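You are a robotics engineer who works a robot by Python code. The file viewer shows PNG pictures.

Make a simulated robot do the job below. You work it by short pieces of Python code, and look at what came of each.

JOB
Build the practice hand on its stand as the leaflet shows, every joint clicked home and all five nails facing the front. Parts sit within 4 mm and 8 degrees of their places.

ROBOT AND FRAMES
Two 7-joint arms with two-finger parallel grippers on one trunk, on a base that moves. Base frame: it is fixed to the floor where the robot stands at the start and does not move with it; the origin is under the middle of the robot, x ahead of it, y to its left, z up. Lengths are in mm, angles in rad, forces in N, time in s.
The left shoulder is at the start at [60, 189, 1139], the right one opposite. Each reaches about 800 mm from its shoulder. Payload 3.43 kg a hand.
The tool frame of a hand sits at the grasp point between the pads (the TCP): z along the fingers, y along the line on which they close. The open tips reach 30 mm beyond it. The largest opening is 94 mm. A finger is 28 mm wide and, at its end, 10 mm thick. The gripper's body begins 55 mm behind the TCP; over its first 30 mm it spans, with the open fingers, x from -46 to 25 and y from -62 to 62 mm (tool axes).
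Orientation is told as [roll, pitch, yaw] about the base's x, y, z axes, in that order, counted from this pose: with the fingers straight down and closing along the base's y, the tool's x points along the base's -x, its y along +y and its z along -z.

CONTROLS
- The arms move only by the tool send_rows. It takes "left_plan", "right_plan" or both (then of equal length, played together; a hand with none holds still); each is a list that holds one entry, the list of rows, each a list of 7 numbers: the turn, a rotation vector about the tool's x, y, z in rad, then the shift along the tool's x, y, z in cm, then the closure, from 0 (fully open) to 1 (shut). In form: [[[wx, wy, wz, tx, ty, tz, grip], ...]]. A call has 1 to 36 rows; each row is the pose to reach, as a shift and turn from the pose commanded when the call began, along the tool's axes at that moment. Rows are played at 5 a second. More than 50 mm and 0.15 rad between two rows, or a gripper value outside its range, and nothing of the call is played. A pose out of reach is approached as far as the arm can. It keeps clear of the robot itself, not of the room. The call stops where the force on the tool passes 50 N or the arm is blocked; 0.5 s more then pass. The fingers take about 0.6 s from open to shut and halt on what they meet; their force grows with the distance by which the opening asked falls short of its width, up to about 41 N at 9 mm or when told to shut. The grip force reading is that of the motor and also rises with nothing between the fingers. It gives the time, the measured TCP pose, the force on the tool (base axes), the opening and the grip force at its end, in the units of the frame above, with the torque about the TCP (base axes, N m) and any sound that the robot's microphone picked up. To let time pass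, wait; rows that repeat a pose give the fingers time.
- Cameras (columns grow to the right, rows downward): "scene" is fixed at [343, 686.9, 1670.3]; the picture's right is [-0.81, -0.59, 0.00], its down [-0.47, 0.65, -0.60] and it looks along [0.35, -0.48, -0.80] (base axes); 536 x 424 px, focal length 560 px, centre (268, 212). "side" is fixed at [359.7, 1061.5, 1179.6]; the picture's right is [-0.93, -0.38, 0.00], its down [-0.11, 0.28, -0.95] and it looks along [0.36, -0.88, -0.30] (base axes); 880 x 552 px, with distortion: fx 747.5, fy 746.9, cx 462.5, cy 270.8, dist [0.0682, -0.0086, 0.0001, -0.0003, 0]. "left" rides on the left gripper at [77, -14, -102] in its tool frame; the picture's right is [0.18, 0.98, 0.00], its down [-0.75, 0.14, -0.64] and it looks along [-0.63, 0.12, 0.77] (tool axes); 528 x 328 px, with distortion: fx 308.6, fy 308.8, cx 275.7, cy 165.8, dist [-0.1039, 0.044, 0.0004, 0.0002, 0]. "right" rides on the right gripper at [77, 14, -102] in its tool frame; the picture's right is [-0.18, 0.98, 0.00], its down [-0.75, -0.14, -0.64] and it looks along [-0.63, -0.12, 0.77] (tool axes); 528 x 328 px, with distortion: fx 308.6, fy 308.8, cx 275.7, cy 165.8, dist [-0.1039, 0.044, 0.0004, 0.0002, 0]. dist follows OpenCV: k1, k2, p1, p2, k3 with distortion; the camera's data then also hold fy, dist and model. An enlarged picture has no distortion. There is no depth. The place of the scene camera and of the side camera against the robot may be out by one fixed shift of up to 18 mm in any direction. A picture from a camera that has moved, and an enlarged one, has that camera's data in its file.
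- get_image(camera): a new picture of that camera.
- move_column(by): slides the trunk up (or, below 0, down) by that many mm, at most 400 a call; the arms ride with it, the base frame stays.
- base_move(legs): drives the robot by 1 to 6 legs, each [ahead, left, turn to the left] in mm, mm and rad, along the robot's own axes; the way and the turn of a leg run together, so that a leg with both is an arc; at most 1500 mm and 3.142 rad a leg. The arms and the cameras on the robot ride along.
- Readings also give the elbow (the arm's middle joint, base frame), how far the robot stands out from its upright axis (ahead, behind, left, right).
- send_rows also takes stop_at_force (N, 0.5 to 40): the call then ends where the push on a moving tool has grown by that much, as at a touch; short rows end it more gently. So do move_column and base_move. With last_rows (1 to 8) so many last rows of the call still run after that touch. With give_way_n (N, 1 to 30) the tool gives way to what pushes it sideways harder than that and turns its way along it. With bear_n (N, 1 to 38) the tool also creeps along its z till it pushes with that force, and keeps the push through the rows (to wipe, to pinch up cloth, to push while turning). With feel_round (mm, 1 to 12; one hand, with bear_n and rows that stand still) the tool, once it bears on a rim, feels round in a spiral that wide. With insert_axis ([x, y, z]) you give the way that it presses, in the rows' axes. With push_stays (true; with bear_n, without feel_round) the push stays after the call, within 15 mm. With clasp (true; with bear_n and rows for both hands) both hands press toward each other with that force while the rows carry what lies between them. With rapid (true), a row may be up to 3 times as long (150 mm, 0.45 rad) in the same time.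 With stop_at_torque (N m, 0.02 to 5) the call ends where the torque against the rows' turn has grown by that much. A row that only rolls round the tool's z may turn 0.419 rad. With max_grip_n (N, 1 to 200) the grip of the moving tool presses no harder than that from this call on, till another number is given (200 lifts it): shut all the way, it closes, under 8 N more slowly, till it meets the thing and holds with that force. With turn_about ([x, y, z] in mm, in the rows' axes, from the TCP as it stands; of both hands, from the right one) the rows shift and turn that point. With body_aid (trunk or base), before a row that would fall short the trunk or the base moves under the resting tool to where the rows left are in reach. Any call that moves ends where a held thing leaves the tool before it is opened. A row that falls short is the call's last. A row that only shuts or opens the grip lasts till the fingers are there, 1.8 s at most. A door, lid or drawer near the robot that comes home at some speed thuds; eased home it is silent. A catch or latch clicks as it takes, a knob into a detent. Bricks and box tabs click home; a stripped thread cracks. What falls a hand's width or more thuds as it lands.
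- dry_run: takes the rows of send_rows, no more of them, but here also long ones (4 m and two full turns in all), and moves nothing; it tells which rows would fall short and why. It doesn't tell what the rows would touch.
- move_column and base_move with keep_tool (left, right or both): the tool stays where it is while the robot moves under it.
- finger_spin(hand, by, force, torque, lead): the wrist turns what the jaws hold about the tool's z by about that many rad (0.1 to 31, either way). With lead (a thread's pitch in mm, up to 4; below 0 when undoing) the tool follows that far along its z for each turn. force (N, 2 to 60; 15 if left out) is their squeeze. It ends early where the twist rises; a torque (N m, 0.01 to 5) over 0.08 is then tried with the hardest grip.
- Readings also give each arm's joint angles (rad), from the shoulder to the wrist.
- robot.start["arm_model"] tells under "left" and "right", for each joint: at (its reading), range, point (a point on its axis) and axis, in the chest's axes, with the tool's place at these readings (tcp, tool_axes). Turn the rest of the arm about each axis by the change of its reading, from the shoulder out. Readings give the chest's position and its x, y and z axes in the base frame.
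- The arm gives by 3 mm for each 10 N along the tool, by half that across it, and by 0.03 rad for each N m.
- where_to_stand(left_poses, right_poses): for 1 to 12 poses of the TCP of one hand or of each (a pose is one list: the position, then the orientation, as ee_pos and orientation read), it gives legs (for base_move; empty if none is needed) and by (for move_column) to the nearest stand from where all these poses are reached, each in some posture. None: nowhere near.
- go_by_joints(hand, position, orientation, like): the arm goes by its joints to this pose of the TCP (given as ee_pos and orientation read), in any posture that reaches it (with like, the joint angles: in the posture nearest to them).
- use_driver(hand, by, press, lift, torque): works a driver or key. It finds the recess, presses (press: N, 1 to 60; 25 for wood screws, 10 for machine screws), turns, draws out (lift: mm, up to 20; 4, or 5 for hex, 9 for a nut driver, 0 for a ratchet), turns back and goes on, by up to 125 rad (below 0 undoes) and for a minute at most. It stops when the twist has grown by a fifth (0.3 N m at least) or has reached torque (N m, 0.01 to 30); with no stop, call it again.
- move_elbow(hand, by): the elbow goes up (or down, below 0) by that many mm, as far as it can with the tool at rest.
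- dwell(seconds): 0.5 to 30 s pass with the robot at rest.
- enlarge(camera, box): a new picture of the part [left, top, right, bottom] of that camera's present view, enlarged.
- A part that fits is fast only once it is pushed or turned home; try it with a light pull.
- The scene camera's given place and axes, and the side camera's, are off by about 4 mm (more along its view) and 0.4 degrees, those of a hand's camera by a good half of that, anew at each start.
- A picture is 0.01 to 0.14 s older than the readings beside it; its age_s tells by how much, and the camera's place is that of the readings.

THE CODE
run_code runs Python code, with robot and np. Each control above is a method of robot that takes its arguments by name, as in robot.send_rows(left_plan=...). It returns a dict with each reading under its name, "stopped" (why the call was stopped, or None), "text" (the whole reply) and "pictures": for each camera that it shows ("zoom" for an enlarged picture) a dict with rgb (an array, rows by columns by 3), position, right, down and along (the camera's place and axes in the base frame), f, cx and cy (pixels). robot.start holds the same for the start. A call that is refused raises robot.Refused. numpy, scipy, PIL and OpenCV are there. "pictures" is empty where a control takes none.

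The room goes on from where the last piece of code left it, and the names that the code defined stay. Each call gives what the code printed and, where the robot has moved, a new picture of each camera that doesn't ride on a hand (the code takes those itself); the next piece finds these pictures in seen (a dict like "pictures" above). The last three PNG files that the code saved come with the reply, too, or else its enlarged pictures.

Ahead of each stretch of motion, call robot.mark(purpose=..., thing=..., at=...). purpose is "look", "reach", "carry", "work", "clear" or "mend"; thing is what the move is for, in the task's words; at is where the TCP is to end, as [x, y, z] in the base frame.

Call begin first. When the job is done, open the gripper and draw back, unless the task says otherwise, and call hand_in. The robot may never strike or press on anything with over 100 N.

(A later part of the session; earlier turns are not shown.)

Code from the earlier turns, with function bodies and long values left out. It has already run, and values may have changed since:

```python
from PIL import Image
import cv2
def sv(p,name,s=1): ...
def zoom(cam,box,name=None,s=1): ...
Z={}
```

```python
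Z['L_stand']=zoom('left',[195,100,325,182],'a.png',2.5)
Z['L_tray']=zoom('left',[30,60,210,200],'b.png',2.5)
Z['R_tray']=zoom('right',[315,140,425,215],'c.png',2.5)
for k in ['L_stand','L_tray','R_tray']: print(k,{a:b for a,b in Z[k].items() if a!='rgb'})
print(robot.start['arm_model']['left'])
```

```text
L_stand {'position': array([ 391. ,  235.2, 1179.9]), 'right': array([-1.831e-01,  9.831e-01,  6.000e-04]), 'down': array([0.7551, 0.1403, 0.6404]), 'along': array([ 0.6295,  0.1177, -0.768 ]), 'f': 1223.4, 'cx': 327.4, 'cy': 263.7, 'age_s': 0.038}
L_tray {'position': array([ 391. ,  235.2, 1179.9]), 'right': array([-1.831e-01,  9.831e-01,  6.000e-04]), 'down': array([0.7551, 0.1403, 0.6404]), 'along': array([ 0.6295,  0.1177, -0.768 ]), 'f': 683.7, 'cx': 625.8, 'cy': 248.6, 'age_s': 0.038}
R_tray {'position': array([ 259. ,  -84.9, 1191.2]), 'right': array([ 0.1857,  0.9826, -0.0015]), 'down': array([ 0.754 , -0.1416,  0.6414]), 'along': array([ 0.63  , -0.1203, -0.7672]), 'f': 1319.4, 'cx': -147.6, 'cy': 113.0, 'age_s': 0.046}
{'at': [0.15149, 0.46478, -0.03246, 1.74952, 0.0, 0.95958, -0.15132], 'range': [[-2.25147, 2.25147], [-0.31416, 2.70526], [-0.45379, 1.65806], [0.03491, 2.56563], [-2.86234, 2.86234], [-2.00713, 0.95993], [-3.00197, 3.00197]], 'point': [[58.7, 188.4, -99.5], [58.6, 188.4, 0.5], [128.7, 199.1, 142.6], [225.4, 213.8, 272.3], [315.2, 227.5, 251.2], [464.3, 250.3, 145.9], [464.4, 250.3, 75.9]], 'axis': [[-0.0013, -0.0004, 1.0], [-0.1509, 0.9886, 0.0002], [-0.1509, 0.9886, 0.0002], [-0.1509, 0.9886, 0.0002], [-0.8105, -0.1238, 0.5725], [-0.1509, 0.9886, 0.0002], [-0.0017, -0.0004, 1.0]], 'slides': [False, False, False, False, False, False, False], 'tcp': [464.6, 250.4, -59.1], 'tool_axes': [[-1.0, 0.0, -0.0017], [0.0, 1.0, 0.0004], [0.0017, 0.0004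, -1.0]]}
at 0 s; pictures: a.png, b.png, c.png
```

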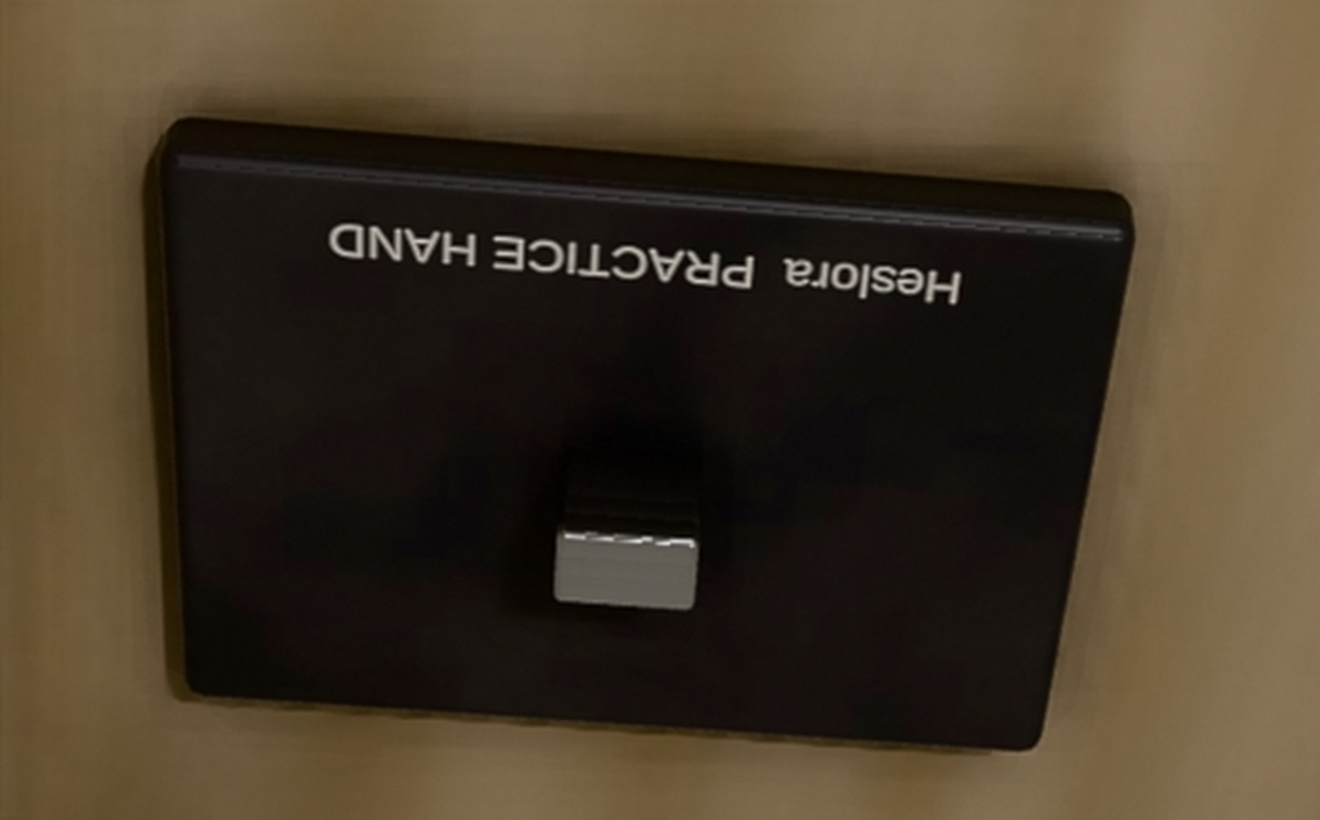

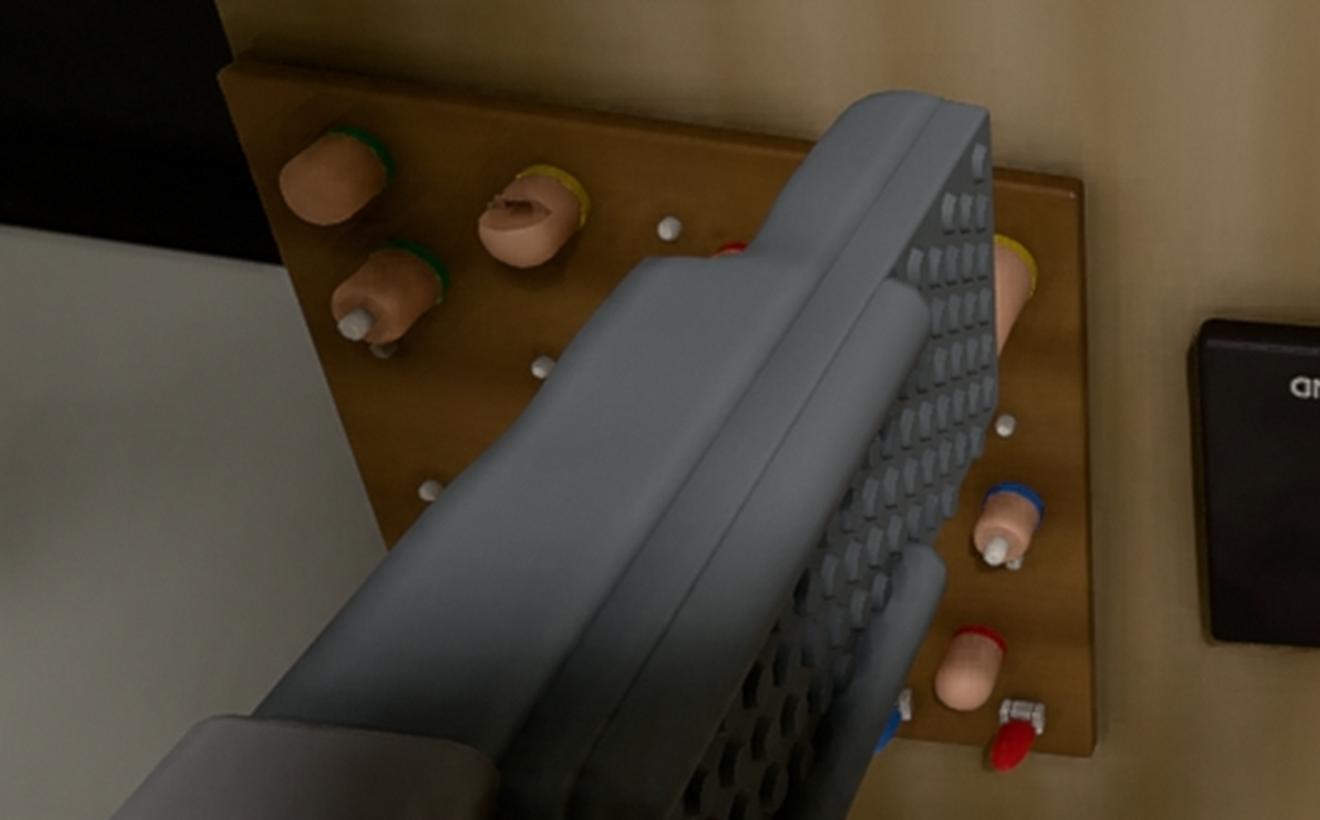

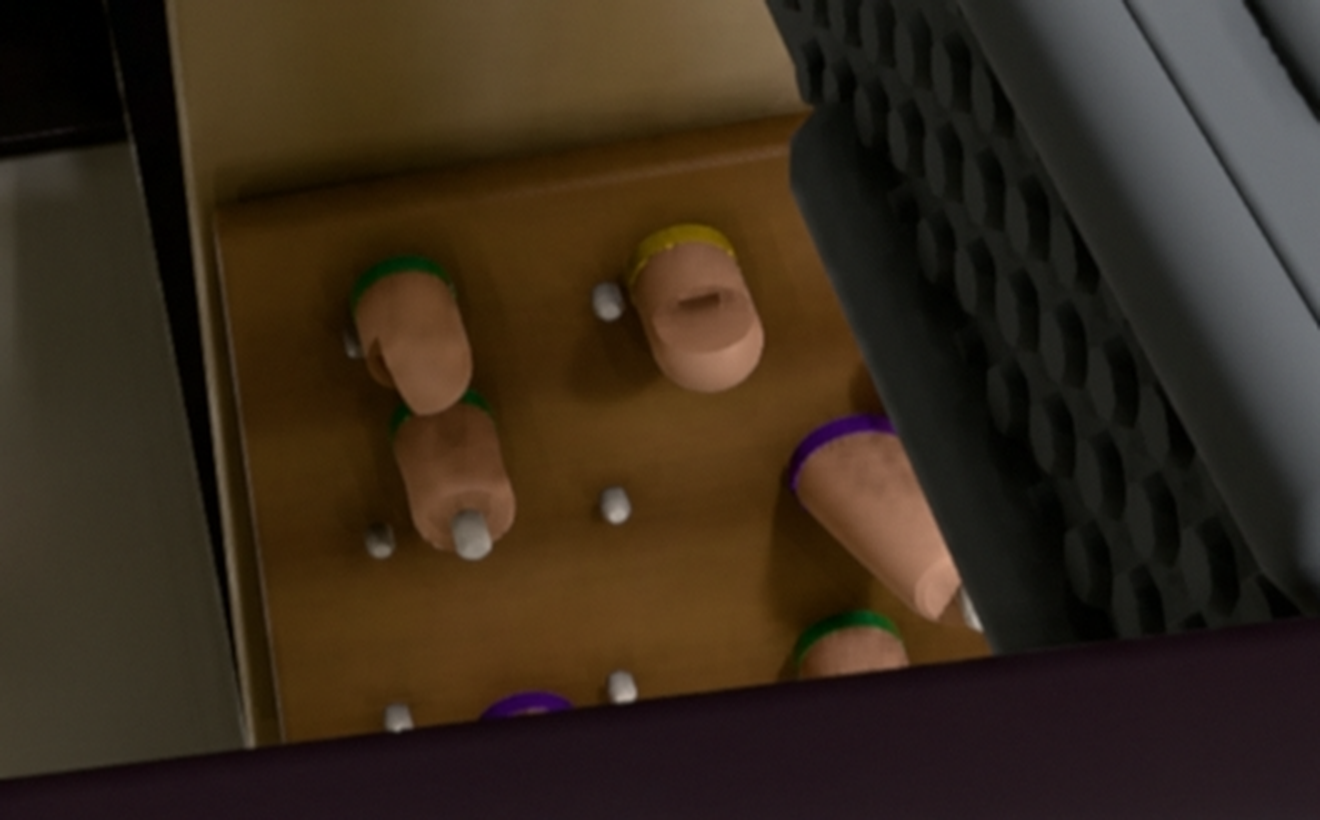

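```python
Z['side_stand']=zoom('side',[385,330,525,418],'a.png',1.5)
Z['scene_stand']=zoom('scene',[192,212,308,308],'b.png',2.2)
Z['side_grip']=zoom('side',[590,0,860,175],'c.png',1.5)
```

```text
at 0 s; pictures: a.png, b.png, c.png
```

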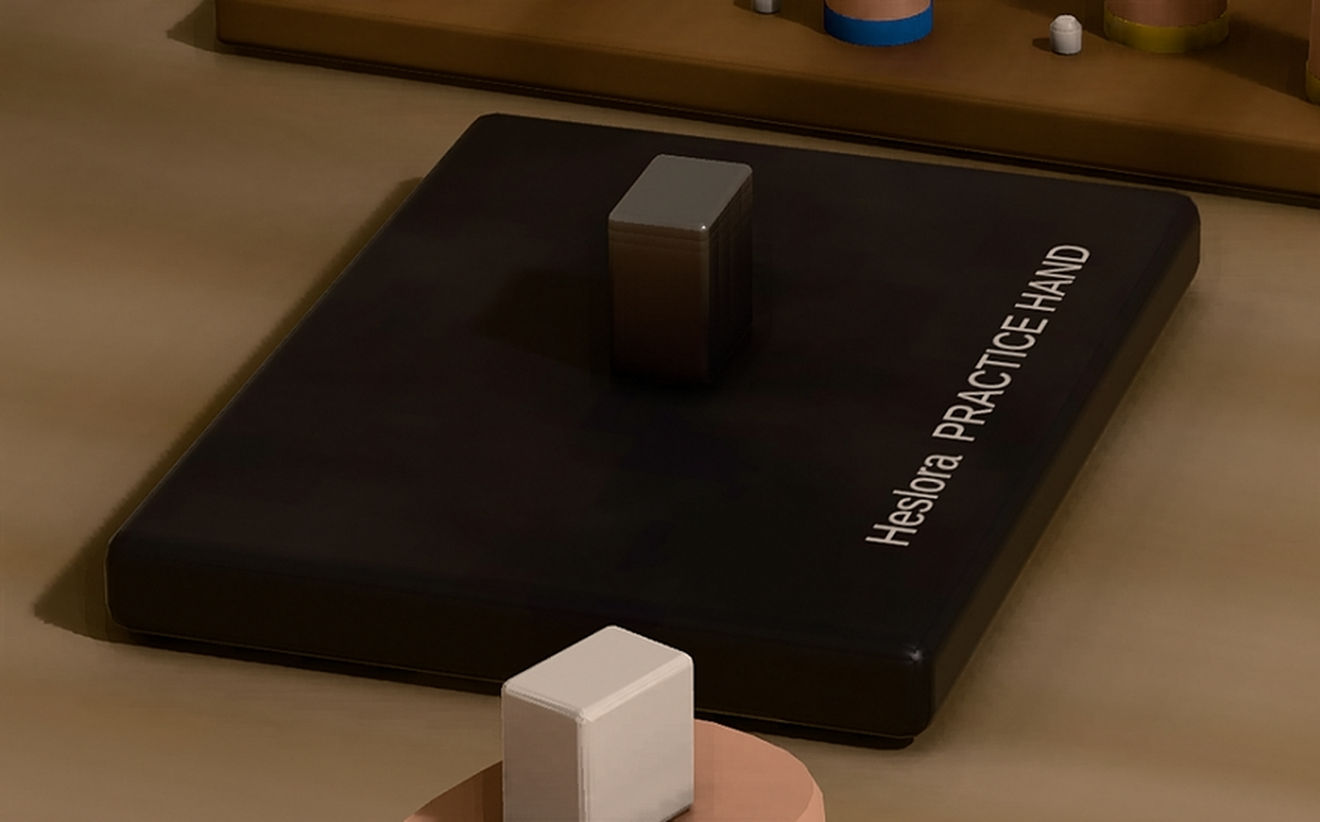

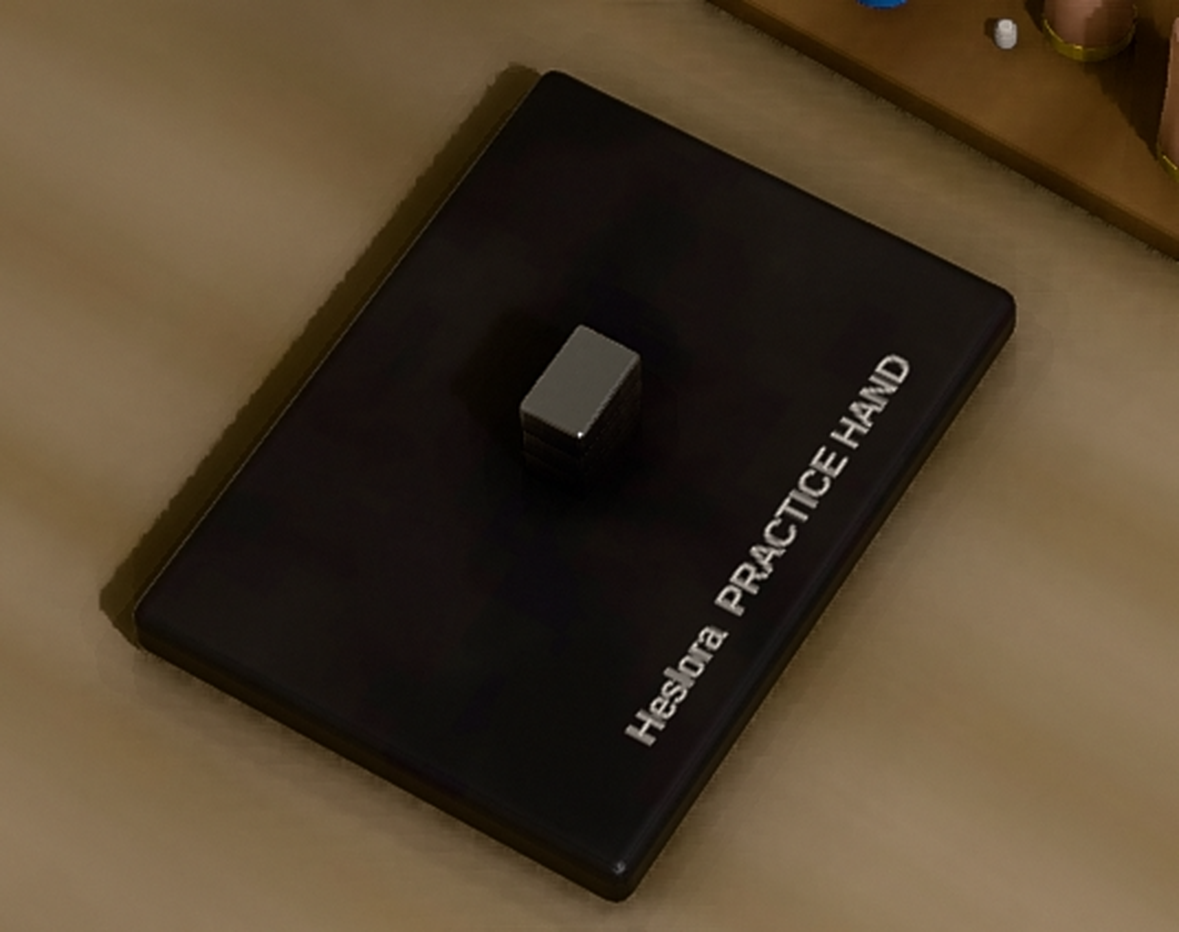

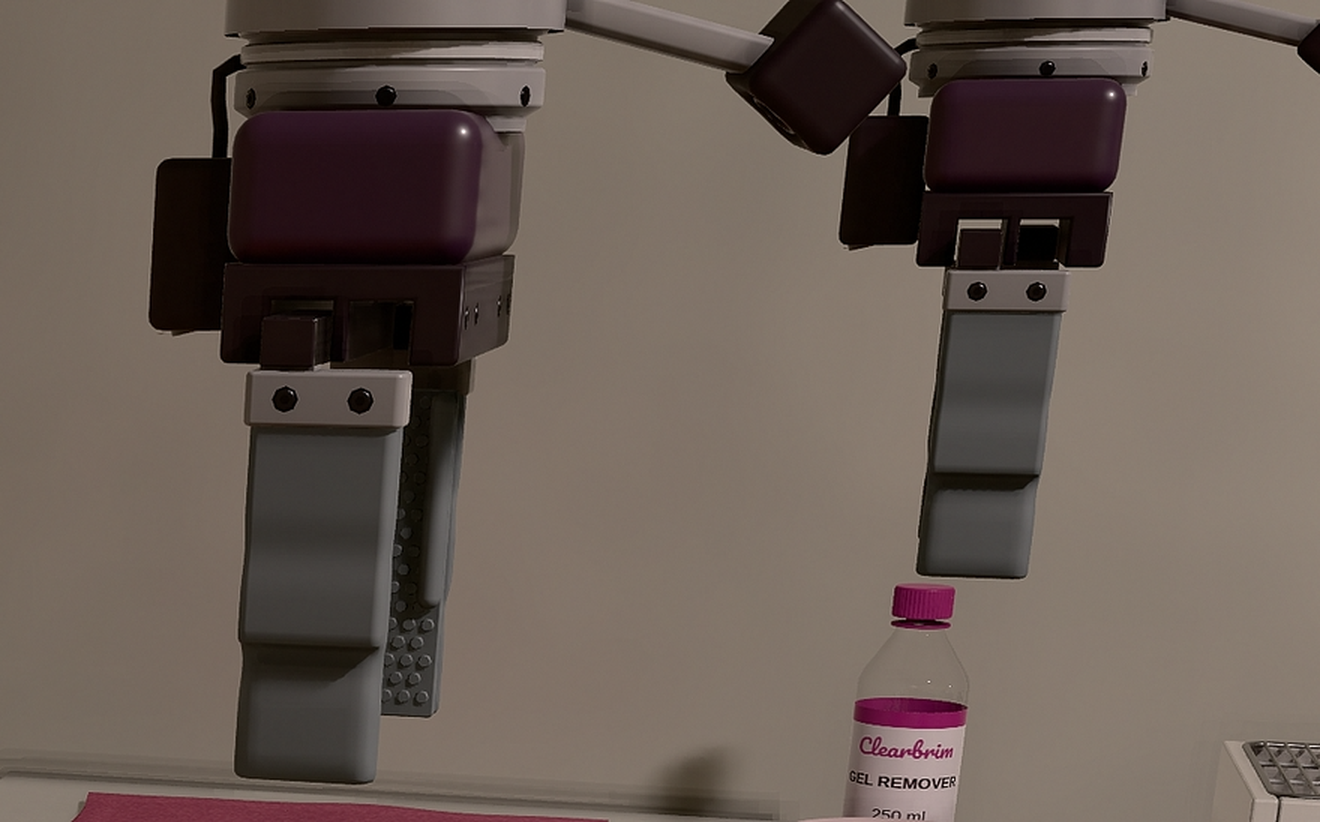

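```python
from scipy.spatial.transform import Rotation as Rot
from scipy.optimize import least_squares
np.set_printoptions(precision=2,suppress=True,linewidth=160)
R0=np.diag([-1.,1,-1])
def Rori(o): return Rot.from_euler('xyz',o).as_matrix()@R0
def oriR(R): return Rot.from_matrix(R@R0.T).as_euler('xyz')
CAM={c:np.zeros(6) for c in ['scene','side','left','right']}   # corrections in camera axes: shift, rotvec
def camname(k):
    return {'L':'left','R':'right','side':'side','scene':'scene'}[k.split('_')[0]]
for k in Z: Z[k]['cam']=camname(k)
def campose(p,C=None):
    c=(C or CAM)[p['cam']]
    R=np.stack([p['right'],p['down'],p['along']],1).astype(float)
    U,_,Vt=np.linalg.svd(R); R=U@Vt
    return np.array(p['position'])+R@c[:3], R@Rot.from_rotvec(c[3:]).as_matrix()
def proj(p,X,C=None):
    t,R=campose(p,C); q=(np.asarray(X,float)-t)@R
    return np.stack([p['cx']+p['f']*q[...,0]/q[...,2],p['cy']+p['f']*q[...,1]/q[...,2]],-1)
def ray(p,uv,C=None):
    t,R=campose(p,C); d=R@np.array([(uv[0]-p['cx'])/p['f'],(uv[1]-p['cy'])/p['f'],1]); return t,d/np.linalg.norm(d)
def onz(p,uv,z):
    t,d=ray(p,uv); return t+d*(z-t[2])/d[2]
def tri(obs):
    A=np.zeros((3,3));b=np.zeros(3)
    for p,uv in obs:
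        t,d=ray(p,uv);M=np.eye(3)-np.outer(d,d);A+=M;b+=M@t
    return np.linalg.solve(A,b)
SC=dict(side_trayL=1.6,side_trayR=1.6,scene_tray=2.4,L_tray=2.5,R_tray=2.5,L_stand=2.5,side_stand=1.5,scene_stand=2.2,side_grip=1.5,side_palm=1.5,side_wrist=1.5,scene_pw=2.4)
OBS=[]
def ob(name,**kw):
    for k,uv in kw.items(): OBS.append((name,k,np.array(uv,float)/SC[k]))
ob('e1',side_trayL=(778,787),scene_tray=(397,682))
ob('e2',side_trayL=(1151,837),side_trayR=(276,743),scene_tray=(579,780),L_tray=(1005,425))
ob('e3',scene_tray=(956,635),L_tray=(669,228))
ob('e4',side_trayR=(560,417),scene_tray=(866,428),L_tray=(543,367),R_tray=(615,505))
ob('e5',side_trayR=(642,322),scene_tray=(954,318),R_tray=(379,541))
ob('e6',side_trayL=(1093,469),side_trayR=(217,376),scene_tray=(691,340),R_tray=(622,687))
ob('e7',side_trayL=(1185,376),side_trayR=(309,283),scene_tray=(782,234),L_tray=(431,490),R_tray=(398,719))
ob('pB',side_trayL=(696,362),scene_tray=(431,346))
ob('pR',side_trayL=(891,397),scene_tray=(503,458))
ob('pG',side_trayL=(996,285),side_trayR=(121,192),scene_tray=(604,338))
ob('pP',side_trayL=(1326,381),side_trayR=(451,288),scene_tray=(759,472))
ob('pY',side_trayR=(669,463),scene_tray=(779,765))
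ob('mB',side_trayL=(918,660),side_trayR=(42,567),scene_tray=(467,668),L_tray=(996,550))
ob('mY',side_trayL=(1281,602),side_trayR=(405,509),scene_tray=(662,690))
ob('mR',side_trayR=(716,426),scene_tray=(882,598))
ob('mG',side_trayR=(792,194),scene_tray=(1027,324),L_tray=(355,324),R_tray=(471,534))
ob('post',L_stand=(626,572),side_stand=(681,191),scene_stand=(580,381))
ob('Hb',L_stand=(960,272),side_stand=(906,547),scene_stand=(648,747))
ob('Ht',L_stand=(958,304),side_stand=(866,543),scene_stand=(625,733))
ob('Dm',L_stand=(329,240),side_stand=(1072,245),scene_stand=(900,356))
ob('kR',side_palm=(465,197),scene_pw=(138,325))
ob('kY',side_palm=(607,119),scene_pw=(227,269))
ob('kG',side_palm=(748,95),scene_pw=(323,229))
ob('kB',side_palm=(886,98),scene_pw=(420,199))
ob('kP',side_palm=(333,597),scene_pw=(94,479))
ob('w1',side_wrist=(545,146),scene_pw=(1018,605))
ob('w2',side_wrist=(640,93),scene_pw=(1086,563))
ob('w3',side_wrist=(709,120),scene_pw=(1114,600))
ob('w4',side_wrist=(614,170),scene_pw=(1046,643))
s=robot.start
def toolpt(r,h,v): return np.array(r[h+'_ee_pos'])+Rori(r[h+'_orientation'])@np.array(v,float)
KN=[('side_grip',np.array((304,781))/1.5,toolpt(s,'left',(0,54,30)),3.),('side_grip',np.array((972,577))/1.5,toolpt(s,'right',(0,54,30)),3.)]
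PT={}
def BA(verbose=True,only=None):
    names=sorted({o[0] for o in OBS}); names=[n for n in names if sum(o[0]==n for o in OBS)>1]
    cams=list(CAM)
    x0=np.concatenate([CAM[c] for c in cams]+[tri([(Z[k],uv) for n2,k,uv in OBS if n2==n]) for n in names])
    sig={'scene':[12,12,12,.007,.007,.007],'side':[12,12,12,.007,.007,.007],'left':[2,2,2.5,.004,.004,.004],'right':[2,2,2.5,.004,.004,.004]}
    idx={n:i for i,n in enumerate(names)}
    grp={}
    for n,k,uv in OBS:
        if n in idx: grp.setdefault(k,[]).append((idx[n],uv))
    grp={k:(np.array([a for a,b in v]),np.array([b for a,b in v])) for k,v in grp.items()}
    def res(x):
        C={c:x[6*i:6*i+6] for i,c in enumerate(cams)};P=x[24:].reshape(-1,3)
        r=[C[c]/sig[c] for c in cams]
        for k,(ii,uv) in grp.items():
            p=Z[k]; d=np.linalg.norm(P[ii]-p['position'],axis=1)[:,None]
            r.append(((proj(p,P[ii],C)-uv)*d/p['f']/0.25).ravel())
        for k,uv,X,sg in KN:
            p=Z[k]; r.append((proj(p,X,C)-uv)*np.linalg.norm(X-p['position'])/p['f']/(sg/3))
        return np.concatenate(r)
    o=least_squares(res,x0,x_scale=np.r_[np.tile([1,1,1,.002,.002,.002],4),np.ones(len(x0)-24)],loss='soft_l1',f_scale=2)
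    for i,c in enumerate(cams): CAM[c]=o.x[6*i:6*i+6].copy()
    for n in names: PT[n]=o.x[24+3*idx[n]:27+3*idx[n]].copy()
    cov=np.linalg.inv(o.jac.T@o.jac); sd=np.sqrt(np.diag(cov))
    if verbose:
        for i,c in enumerate(cams): print(c,CAM[c][:3],np.degrees(CAM[c][3:]),'sd',sd[6*i:6*i+3],np.degrees(sd[6*i+3:6*i+6]))
        for n in names:
            if only and not any(n.startswith(a) for a in only): continue
            e=[np.linalg.norm(proj(Z[k],PT[n])-uv)*np.linalg.norm(PT[n]-Z[k]['position'])/Z[k]['f'] for n2,k,uv in OBS if n2==n]
            print(n,PT[n],'sd',sd[24+3*idx[n]:27+3*idx[n]],'err',np.array(e))
        for k,uv,X,sg in KN: print('known',k,(proj(Z[k],X)-uv)*np.linalg.norm(X-Z[k]['position'])/Z[k]['f'])
BA()
```

```text
scene [-2.17  6.99  2.73] [-0.07  0.3  -0.12] sd [3.06 3.74 5.06] [0.22 0.19 0.16]
side [0.35 8.48 0.  ] [0.12 0.13 0.15] sd [2.44 2.62 5.92] [0.17 0.16 0.17]
left [ 0.8  -1.35  3.97] [-0.02  0.18  0.1 ] sd [1.73 1.44 1.57] [0.18 0.18 0.14]
right [-0.73 -0.28 -1.05] [-0.03  0.03 -0.02] sd [1.9  1.48 2.24] [0.17 0.19 0.19]
Dm [652.54 210.11 774.6 ] sd [1.83 2.01 2.23] err [0.15 0.09 0.22]
Hb [641.   306.87 774.17] sd [1.75 2.21 2.22] err [0.2  0.19 0.33]
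Ht [646.25 307.52 774.42] sd [1.78 2.22 2.23] err [0.25 0.21 0.07]
e1 [728.83 134.2  772.81] sd [2.32 2.1  2.44] err [0.07 0.07]
e2 [680.71 132.52 772.76] sd [2.03 2.   2.31] err [0.13 0.12 0.1  0.12]
e3 [634.61  49.11 773.05] sd [1.91 2.14 2.5 ] err [0.05 0.04]
e4 [684.01   9.34 772.93] sd [2.2  2.26 2.47] err [0.1  0.09 0.09 0.17]
e5 [685.31 -31.77 772.91] sd [2.25 2.36 2.49] err [0.21 0.06 0.14]
e6 [732.    10.72 772.78] sd [2.49 2.34 2.57] err [0.06 0.08 0.03 0.11]
e7 [733.05 -30.18 772.84] sd [2.54 2.43 2.6 ] err [0.06 0.08 0.11 0.1  0.1 ]
kB [798.03 474.05 842.31] sd [2.57 3.   2.22] err [0.01 0.01]
kG [806.   494.62 850.24] sd [2.62 3.1  2.22] err [0.04 0.04]
kP [830.13 559.67 800.41] sd [2.78 3.5  2.53] err [0.07 0.07]
kR [821.75 535.96 850.32] sd [2.72 3.32 2.28] err [0.1 0.1]
kY [813.76 515.38 854.24] sd [2.67 3.21 2.23] err [0.01 0.01]
mB [710.48 133.95 791.87] sd [2.17 2.01 2.26] err [0.11 0.14 0.05 0.23]
mG [661.12 -20.01 798.07] sd [2.05 2.28 2.28] err [0.07 0.23 0.31 0.15]
mR [645.83  66.47 796.02] sd [1.89 2.12 2.21] err [0.02 0.02]
mY [669.35 119.01 799.96] sd [1.96 2.04 2.17] err [0.06 0.02 0.05]
pB [765.69  70.2  802.86] sd [2.58 2.2  2.41] err [0. 0.]
pG [731.08  51.7  811.91] sd [2.38 2.18 2.29] err [0.04 0.04 0.  ]
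pP [682.88  60.94 807.84] sd [2.09 2.13 2.2 ] err [0.04 0.04 0.  ]
pR [730.1   92.67 809.92] sd [2.34 2.12 2.27] err [0.12 0.12]
pY [632.82 130.84 814.87] sd [1.74 2.02 2.03] err [0.07 0.07]
post [689.95 262.64 797.85] sd [1.98 2.13 2.15] err [0.12 0.11 0.1 ]
w1 [625.91 466.59 834.03] sd [1.67 2.75 1.98] err [0.01 0.01]
w2 [619.93 450.55 834.79] sd [1.64 2.68 1.96] err [0.1  0.09]
w3 [609.55 453.48 834.45] sd [1.6  2.68 1.95] err [0.02 0.02]
w4 [615.32 469.8  834.36] sd [1.63 2.76 1.97] err [0.01 0.01]
known side_grip [-0.06  0.41]
known side_grip [0.15 0.19]
at 0 s; pictures: none, as the robot has not moved
```

```python
from scipy.spatial import ConvexHull
from scipy.ndimage import map_coordinates, gaussian_filter
def Rz(a): return Rot.from_euler('z',a).as_matrix()
def prep(p):
    if 'lab' not in p:
        im=np.asarray(p['rgb']).astype(np.float32)
        p['lab']=gaussian_filter(np.sqrt(im+4)*10,(0.7,0.7,0))
    return p['lab']
def hull2(p,X):
    uv=proj(p,X);h=ConvexHull(uv);return uv[h.vertices],h.equations,h.vertices
def edgepts(p,X,rng,step=2.,keep=None,thr=1.0):
    V,eq,vi=hull2(p,X);X3=X[vi]
    V2=np.roll(V,-1,0);L=np.linalg.norm(V2-V,axis=1);cum=np.r_[0,np.cumsum(L)]
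    ss=np.arange(0,cum[-1],step);i=np.clip(np.searchsorted(cum,ss,side='right')-1,0,len(L)-1);fr=((ss-cum[i])/np.maximum(L[i],1e-9))[:,None]
    P=V[i]*(1-fr)+V2[i]*fr;P3=X3[i]*(1-fr)+np.roll(X3,-1,0)[i]*fr
    T=(V2-V)[i]/np.maximum(L[i],1e-9)[:,None];N=np.c_[T[:,1],-T[:,0]]
    if keep is not None:
        m=keep(P3,P,N);P=P[m];N=N[m]
    im=prep(p);H,W=im.shape[:2]
    m=(P[:,0]>rng+2)&(P[:,0]<W-rng-2)&(P[:,1]>rng+2)&(P[:,1]<H-rng-2);P=P[m];N=N[m]
    if len(P)==0: return np.zeros((0,2))
    t=np.arange(-rng-.5,rng+.51,0.25)
    S=P[:,None,:]+t[None,:,None]*N[:,None,:]-0.5
    v=np.stack([map_coordinates(im[...,c],[S[...,1],S[...,0]],order=1) for c in range(3)],-1)
    g=np.linalg.norm(v[:,4:]-v[:,:-4],axis=-1);tt=t[2:-2]
    j=np.argmax(g*np.exp(-0.3*(tt/rng)**2),1);gm=g[np.arange(len(j)),j]
    w=np.clip(g-0.7*gm[:,None],0,None)*(np.abs(tt[None]-tt[j][:,None])<=1.5);off=(w*tt).sum(1)/np.maximum(w.sum(1),1e-9)
    ok=(gm>thr)&(j>0)&(j<len(tt)-1)
    return (P+off[:,None]*N)[ok]
def sdist(p,X,E):
    V,eq,_=hull2(p,X);return (E@eq[:,:2].T+eq[:,2]).max(1)
def fit(model,par,free,pics,rngs=(1.5,0.8,0.5),keep=None,prior=None,thr=1.0,verbose=True):
    par=dict(par);p0=dict(par)
    for rg in rngs:
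        X=model(par);Es=[];sc=[]
        for p in pics:
            mm=np.linalg.norm(X.mean(0)-p['position'])/p['f'];sc.append(mm)
            Es.append(edgepts(p,X,max(rg/mm,1.5),step=max(1.5,0.25/mm),keep=(lambda a,b,c,p=p:keep(p,a,b,c,par)) if keep else None,thr=thr))
        def res(x):
            q=dict(par);q.update(zip(free,x+np.array([par[k] for k in free])));X=model(q)
            r=[sdist(p,X,E)*mm for p,E,mm in zip(pics,Es,sc) if len(E)]
            r.append(np.array([(q[k]-p0[k])/(prior or {}).get(k,10.)*0.15 for k in free]))
            return np.concatenate(r)
        o=least_squares(res,np.zeros(len(free)),loss='cauchy',f_scale=max(0.08,rg/6),diff_step=None,max_nfev=25)
        par.update(zip(free,o.x+np.array([par[k] for k in free])))
    X=model(par)
    info=[(len(E),round(float(np.median(np.abs(sdist(p,X,E)))*mm),2) if len(E) else None) for p,E,mm in zip(pics,Es,sc)]
    if verbose: print({k:round(float(v),2) for k,v in par.items()},info)
    par['_E']=Es
    return par
def draw(p,Xs=(),pts=(),s=2,crop=None,E=None,gain=1.0):
    im=np.clip(np.asarray(p['rgb']).astype(np.float32)*gain,0,255).astype(np.uint8)
    x0=y0=0
    if crop is not None:
        c,r=crop;uv=proj(p,c);mm=np.linalg.norm(np.array(c)-p['position'])/p['f'];rp=int(r/mm)
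        x0=int(uv[0])-rp;y0=int(uv[1])-rp
        im=np.asarray(Image.fromarray(im).crop((x0,y0,x0+2*rp,y0+2*rp)));s=s/(2*rp)
    im=cv2.resize(im,None,fx=s,fy=s,interpolation=cv2.INTER_CUBIC)
    tf=lambda uv:(((np.asarray(uv)-[x0,y0])*s-0.5)*16).astype(np.int32)
    for X in Xs: cv2.polylines(im,[tf(hull2(p,X)[0])],True,(0,255,255),1,cv2.LINE_AA,4)
    for X in pts: cv2.circle(im,tuple(int(a) for a in tf(proj(p,X))),32,(0,255,0),-1,cv2.LINE_AA,4)
    if E is not None:
        for e in E: cv2.circle(im,tuple(int(a) for a in tf(e)),12,(255,0,255),-1,cv2.LINE_AA,4)
    return im
def sheet(ims,name,cols=3):
    h=max(i.shape[0] for i in ims);w=max(i.shape[1] for i in ims);rows=(len(ims)+cols-1)//cols
    S=np.zeros((rows*h,min(cols,len(ims))*w,3),np.uint8)
    for k,i in enumerate(ims): S[k//cols*h:k//cols*h+i.shape[0],k%cols*w:k%cols*w+i.shape[1]]=i
    Image.fromarray(S).save(name)
TH=np.linspace(0,2*np.pi,48,endpoint=False)
def sring(a,b,n,z): return np.c_[a*np.sign(np.cos(TH))*np.abs(np.cos(TH))**(2/n),b*np.sign(np.sin(TH))*np.abs(np.sin(TH))**(2/n),np.full(len(TH),z)]
def place(X,q): return X@Rz(np.radians(q.get('yaw',0))).T+[q['x'],q['y'],0]
def m_wrist(q): return place(np.r_[sring(q['a1'],q['b1'],q['n'],q['z1']),sring(q['a0'],q['b0'],q['n'],q['z0']+3),sring(q['a0']-1,q['b0']-1,q['n'],q['z0'])],q)
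def rrect(a,b,r,z):
    return np.array([[sx*(a-r+r*np.cos(t)),sy*(b-r+r*np.sin(t)),z] for sx in(-1,1) for sy in(-1,1) for t in np.linspace(0,np.pi/2,4)])
def m_box(q):
    r=q['r'];return place(np.concatenate([rrect(q['a']-r+r*np.cos(t),q['b']-r+r*np.cos(t),max(r*np.cos(t),.01),q['z1']-r+r*np.sin(t)) for t in np.linspace(0,np.pi/2,4)]+[rrect(q['a'],q['b'],r,q['z0'])]),q)
wp=fit(m_box,dict(x=617.7,y=460.1,yaw=-20,a=5.8,b=8.8,z1=834.8,z0=818,r=0.8),['x','y','yaw','a','b','z1','z0'],[Z['side_wrist'],Z['scene_pw']])
print(onz(Z['side_wrist'],np.array([590,355])/1.5,wp['z0']),onz(Z['side_wrist'],np.array([590,797])/1.5,760))
wr=fit(m_wrist,dict(x=617.7,y=460.1,yaw=-20,a1=18,b1=27,a0=22,b0=31,n=2.6,z1=wp['z0'],z0=760),['x','y','yaw','a1','b1','a0','b0','n','z1','z0'],[Z['side_wrist'],Z['scene_pw']],rngs=(4,2,1,.6))
sp=fit(m_box,dict(x=690,y=262.6,yaw=5.2,a=6.5,b=9.5,z1=798,z0=774.3,r=0.8),['x','y','yaw','a','b','z1'],[Z['side_stand'],Z['scene_stand'],Z['L_stand']],keep=lambda p,P3,P,N,q:P3[:,2]>790)
sheet([draw(Z[k],[m_box(wp),m_wrist(wr)],crop=([617,460,797],50),s=650) for k in['side_wrist','scene_pw']],'a.png')
sheet([draw(Z[k],[m_box(sp)],crop=([690,262,787],25),s=450,gain=2) for k in['side_stand','scene_stand','L_stand']],'b.png')
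```

```text
{'x': 617.7, 'y': 460.31, 'yaw': -17.59, 'a': 5.91, 'b': 8.96, 'z1': 834.84, 'z0': 817.68, 'r': 0.8} [(270, 0.03), (86, 0.07)]
[612.14 484.92 817.68] [610.66 489.69 760.  ]
{'x': 617.38, 'y': 460.97, 'yaw': -18.09, 'a1': 18.06, 'b1': 26.33, 'a0': 23.09, 'b0': 30.74, 'n': 2.51, 'z1': 816.42, 'z0': 759.2} [(728, 0.05), (231, 0.19)]
{'x': 689.95, 'y': 262.67, 'yaw': 5.49, 'a': 6.93, 'b': 11.15, 'z1': 798.1, 'z0': 774.3, 'r': 0.8} [(123, 0.04), (65, 0.1), (85, 0.13)]
at 0 s; pictures: a.png, b.png
```

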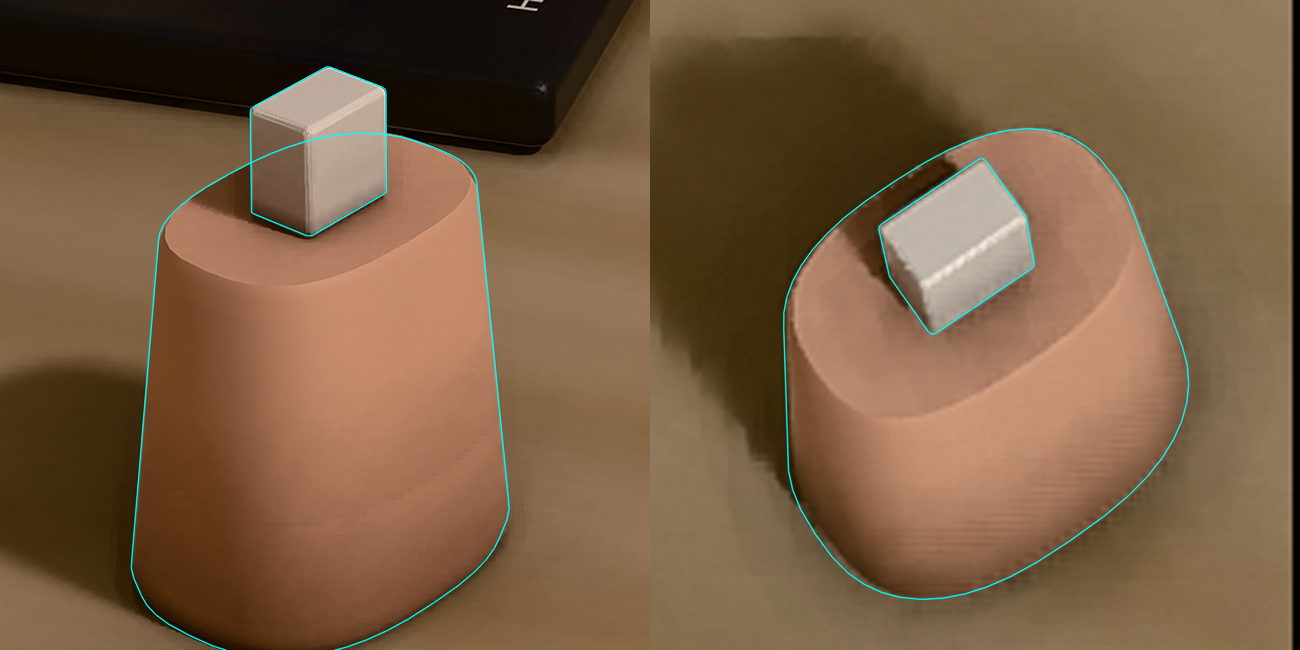

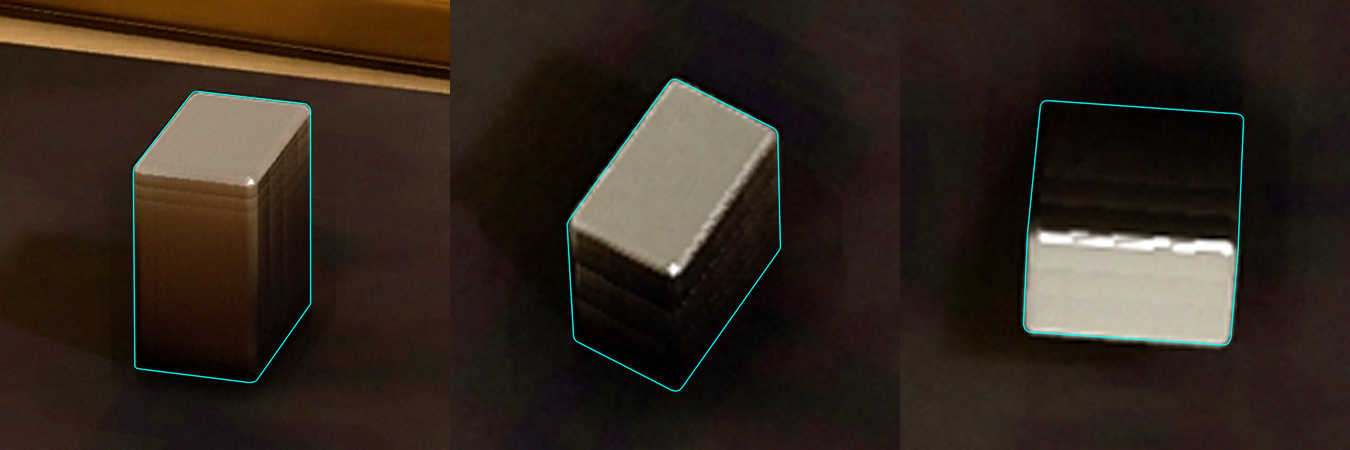

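```python
from scipy.spatial.transform import Slerp
ST={'r':robot.start}
H='left'
def cur(h=None):
    h=h or H;r=ST['r'];return np.array(r[h+'_ee_pos'],float),Rori(r[h+'_orientation'])
def Ry(yaw,lean=0):  # yaw deg; lean deg about the tool's y
    return Rz(np.radians(yaw))@R0@Rot.from_euler('y',np.radians(lean)).as_matrix()
def gw(w): return float(np.clip(1-w/94.,0,1))
ST['g']=0.0
def torows(poses):
    p0,Rc=cur();return [[*map(float,Rot.from_matrix(Rc.T@R).as_rotvec()),*map(float,Rc.T@(np.array(p)-p0)/10),float(g)] for p,R,g in poses]
def path(wps,R1=None,g1=None,v=40.,acc=14.,vend=4.,rad=35.,turn=(0,1),gspan=(0,1),w=0.13):
    """flowing path through corner points, corners rounded; rotation between the fractions in turn"""
    p0,Rc=cur();R1=Rc if R1 is None else R1;g0=ST['g'];g1=g0 if g1 is None else g1
    W=[p0]+[np.array(x,float) for x in wps];D=[W[0]]
    for i in range(1,len(W)-1):
        a,b,c=W[i-1],W[i],W[i+1];la,lc=np.linalg.norm(b-a),np.linalg.norm(c-b)
        rr=rad[i-1] if hasattr(rad,'__len__') else rad
        ra=min(rr,la*(0.5 if i>1 else 0.9));rc=min(rr,lc*(0.5 if i<len(W)-2 else 0.9))
        s_=b+(a-b)/la*ra;e=b+(c-b)/lc*rc
        D+= [(1-t)**2*s_+2*t*(1-t)*b+t*t*e for t in np.linspace(0,1,15)]
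    D.append(W[-1]);D=np.array(D);S=np.r_[0,np.cumsum(np.linalg.norm(np.diff(D,axis=0),axis=1)+1e-9)];L=S[-1]
    rv=Rot.from_matrix(Rc.T@R1).as_rotvec();ang=np.linalg.norm(rv)
    if 'rv' in ST: rv=ST.pop('rv');ang=np.linalg.norm(rv)
    def fr(s,span,sm=True):
        u=np.clip((s/L-span[0])/(span[1]-span[0]),0,1)
        if not sm: return u
        k=0.2;return np.where(u<k,u*u/(2*k*(1-k)),np.where(u>1-k,1-(1-u)**2/(2*k*(1-k)),(u-k/2)/(1-k)))
    ss=np.linspace(0,L,600);ds=ss[1]
    if abs(rv[2])>0.98*ang and w==0.13: w=0.14
    vm=np.minimum(v,w/np.maximum(np.gradient(fr(ss,turn),ss)*ang,1e-9))
    vm[0]=min(vm[0],vend);vm[-1]=min(vm[-1],vend)
    for i in range(1,600): vm[i]=min(vm[i],np.sqrt(vm[i-1]**2+2*acc*ds))
    for i in range(598,-1,-1): vm[i]=min(vm[i],np.sqrt(vm[i+1]**2+2*acc*0.7*ds))
    T=np.r_[0,np.cumsum(ds/(0.5*(vm[1:]+vm[:-1])))];n=max(int(np.ceil(T[-1])),1)
    out=[]
    for s_ in np.interp(np.linspace(0,T[-1],n+1)[1:],T,ss):
        out.append((np.array([np.interp(s_,S,D[:,k]) for k in range(3)]),Rc@Rot.from_rotvec(rv*fr(s_,turn)).as_matrix(),g0+(g1-g0)*float(fr(s_,gspan,False))))
    return out
def show(r=None):
    r=r or ST['r'];h=H
    print('t',r['time'],'pos',r[h+'_ee_pos'],'ori',np.degrees(r[h+'_orientation']),'F',r[h+'_wrist_force'],'T',r[h+'_torque'],'w',r[h+'_gripper_width'],'gf',r[h+'_finger_force'],'stop',r['stopped'])
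    known=('time','left_','right_','trunk','robot x','stands','chest')
    ex=[l for l in r['text'].split('\n') if not l.startswith(known)]
    if ex: print('   ',ex)
def send(poses,**kw):
    rows=torows(poses)
    r=robot.send_rows(**{H+'_plan':[rows]},**kw);ST['r']=r;ST['g']=poses[-1][2];show(r);return r
def dry(poses):
    r=robot.dry_run(**{H+'_plan':[torows(poses)]});print(r['text']);return r
def mark(purpose,thing,at): robot.mark(purpose=purpose,thing=thing,at=[float(a) for a in at])
P=path([(590,440,1060),(617.7,460.3,920)],Ry(72.2),gw(45),rad=80,turn=(0,0.85));print(len(P));dry(P)
for p,yw in [((690,262,900),95),((690,262,1100),95),((790,140,830),95),((790,-30,830),95),((630,-30,810),180),((630,-30,810),0),((810,505,850),69)]:
    print(p,yw);dry([(np.array(p),Ry(yw),0.5)])
```

```text
15
left hand would fall short: row 2, 3, 4, 5, 6, 7, 8, 9, 10, 11, 12, 13, 14, 15 (row 2: joint 6 at its end (1 is at the shoulder); short by 23.0 mm and 0.035 rad; no clear posture reaches the last pose from here; it does with the base 100.0 mm ahead and 0.0 to the left; it does with the tool turned by [-0.157, -0.506, 0.0] rad about the base axes; with body_aid the robot looks for a place from which the rows are in reach)
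(690, 262, 900) 95
left hand would fall short: row 1 (row 1: joint 3, 6 at its end (1 is at the shoulder); short by 179.0 mm and 1.03 rad; no clear posture reaches the last pose from here; it does with the base 100.0 mm ahead and 0.0 to the left; it does with the tool turned by [0.052, -0.524, 0.0] rad about the base axes; with body_aid the robot looks for a place from which the rows are in reach)
(690, 262, 1100) 95
left hand would fall short: row 1 (row 1: joint 6 at its end (1 is at the shoulder); short by 220.0 mm and 1.623 rad; no clear posture reaches the last pose from here; it does with the base 200.0 mm ahead and 0.0 to the left and the trunk moved by 150.0; it does with the tool turned by [0.052, -0.524, 0.0] rad about the base axes; with body_aid the robot looks for a place from which the rows are in reach)
(790, 140, 830) 95
left hand would fall short: row 1 (row 1: joint 6 at its end (1 is at the shoulder); short by 314.0 mm and 1.222 rad; no clear posture reaches the last pose from here; it does with the base 200.0 mm ahead and 0.0 to the left; with body_aid the robot looks for a place from which the rows are in reach)
(790, -30, 830) 95
left hand would fall short: row 1 (row 1: joint 6 at its end (1 is at the shoulder); short by 361.0 mm and 1.204 rad; no clear posture reaches the last pose from here; it does with the base 300.0 mm ahead and 0.0 to the left; with body_aid the robot looks for a place from which the rows are in reach)
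(630, -30, 810) 180
left hand would fall short: row 1 (row 1: joint 6 at its end (1 is at the shoulder); short by 83.0 mm and 0.611 rad; no clear posture reaches the last pose from here; it does with the base 100.0 mm ahead and 0.0 to the left; it does with the tool turned by [0.0, -0.524, 0.0] rad about the base axes; with body_aid the robot looks for a place from which the rows are in reach)
(630, -30, 810) 0
left hand would fall short: row 1 (row 1: joint 6 at its end (1 is at the shoulder); short by 87.0 mm and 0.0 rad; no clear posture reaches the last pose from here; it does with the base 100.0 mm ahead and 0.0 to the left; it does with the tool turned by [0.0, -0.524, 0.0] rad about the base axes; with body_aid the robot looks for a place from which the rows are in reach)
(810, 505, 850) 69
left hand would fall short: row 1 (row 1: joint 6 at its end (1 is at the shoulder); short by 445.0 mm and 1.117 rad; no clear posture reaches the last pose from here; it does with the base 212.0 mm ahead and 212.0 to the left; with body_aid the robot looks for a place from which the rows are in reach)
at 0 s; pictures: scene, side
```

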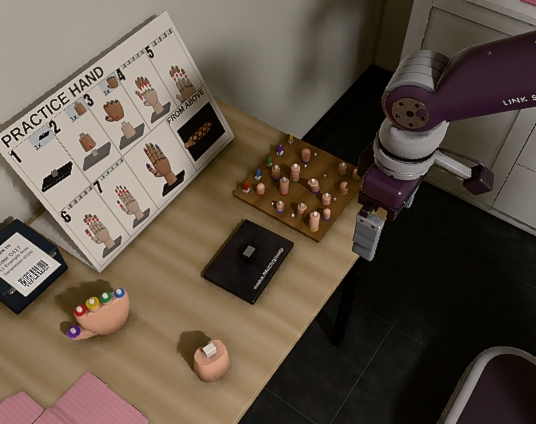

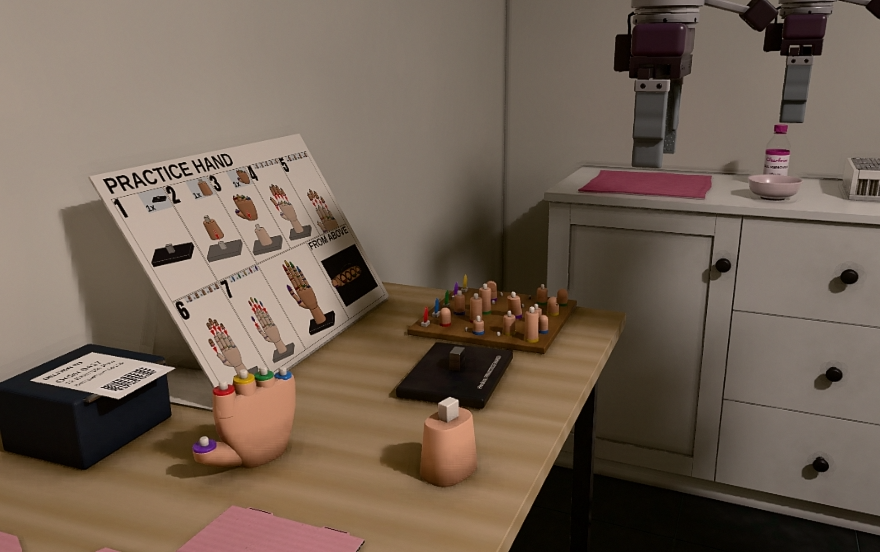

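```python
def full(cam):
    return cap(cam,[0,0,*{'scene':(536,424),'side':(880,552),'left':(528,328),'right':(528,328)}[cam]])
def cap(cam,box):
    p=robot.enlarge(camera=cam,box=[int(round(b)) for b in box])['pictures']['zoom'];p['cam']=cam;p['r']=ST['r'];return p
S0=dict(robot.start['pictures']['scene'],cam='scene');D0=dict(robot.start['pictures']['side'],cam='side')
print('edge',onz(S0,(238,423),760),onz(S0,(357,258),760),'corner',onz(D0,(625,314),760))
print('leg foot',onz(S0,(338,345),0))
for z in(200,300,400): print('base',z,[onz(S0,u,z) for u in[(443,410),(470,360),(500,347),(536,350)]])
print('cabinet foot',[onz(S0,u,0) for u in[(410,113),(536,172)]])
print('leaflet',tri([(S0,(166,11)),(D0,(299,134))]),tri([(S0,(235,138)),(D0,(388,297))]),onz(S0,(101,272),760))
t,d=ray(D0,(90,176));print([t+d*(z-t[2])/d[2] for z in(960,980,1000)])
poses=[[*p,*oriR(Ry(yw))] for p,yw in [((690,262,900),95),((690,262,1100),95),((800,140,830),95),((800,-30,830),95),((630,-30,810),180),((810,505,850),69),((617,460,850),72)]]
print(robot.where_to_stand(left_poses=[[float(a) for a in p] for p in poses])['text'])
AM=robot.start['arm_model']['left']
def FK(q):
    T=np.eye(4);pts=[]
    for i in range(7):
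        a=np.array(AM['axis'][i]);a/=np.linalg.norm(a);p=np.array(AM['point'][i]);R=Rot.from_rotvec(a*(q[i]-AM['at'][i])).as_matrix()
        M=np.eye(4);M[:3,:3]=R;M[:3,3]=p-R@p;T=T@M;pts.append(T[:3,:3]@p+T[:3,3])
    return T[:3,:3]@np.array(AM['tcp'])+T[:3,3],T[:3,:3]@np.array(AM['tool_axes']).T,pts
rg=np.array(AM['range'])
for dz in(-420,-380,-330,-280,-200,-120,-60):
    out=[]
    for r in range(200,640,20):
        def f(x):
            q=[0,x[0],x[1],x[2],0,x[3],0];p,R,_=FK(q);return [p[0]-58.6-r,p[2]-dz,300*R[0,2],300*(R[2,2]+1)]
        o=least_squares(f,[.8,0,1.5,.8],bounds=(rg[[1,2,3,5],0],rg[[1,2,3,5],1]))
        if o.cost<.5: out.append(r)
    print(dz,min(out),max(out))
```

```text
edge [526.83 508.53 760.  ] [530.64 135.33 760.  ] corner [534.15 -47.32 760.  ]
leg foot [573.53 -19.02   0.  ]
base 200 [array([232.85,  58.31, 200.  ]), array([ 231.78, -108.6 ,  200.  ]), array([ 179.95, -192.57,  200.  ]), array([  96.07, -242.8 ,  200.  ])]
base 300 [array([240.34, 101.56, 300.  ]), array([239.33, -53.95, 300.  ]), array([ 191.05, -132.19,  300.  ]), array([ 112.9 , -178.99,  300.  ])]
base 400 [array([247.82, 144.8 , 400.  ]), array([246.89,   0.7 , 400.  ]), array([202.14, -71.81, 400.  ]), array([ 129.72, -115.18,  400.  ])]
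cabinet foot [array([  875.74, -1092.7 ,     0.  ]), array([  323.26, -1087.67,    -0.  ])]
leaflet [1060.07   31.52 1024.52] [909.33  27.16 763.41] [899.66 442.2  760.  ]
[array([1369.44,  174.66,  960.  ]), array([1273.84,  258.73,  980.  ]), array([1178.24,  342.8 , 1000.  ])]
legs: [[300.0, 75.0, 0.0], [0.0, 0.0, -0.524]]
by: 0.0
-420 200 540
-380 200 560
-330 200 560
-280 200 560
-200 200 520
-120 200 480
-60 200 400
at 0 s; pictures: scene, side
```

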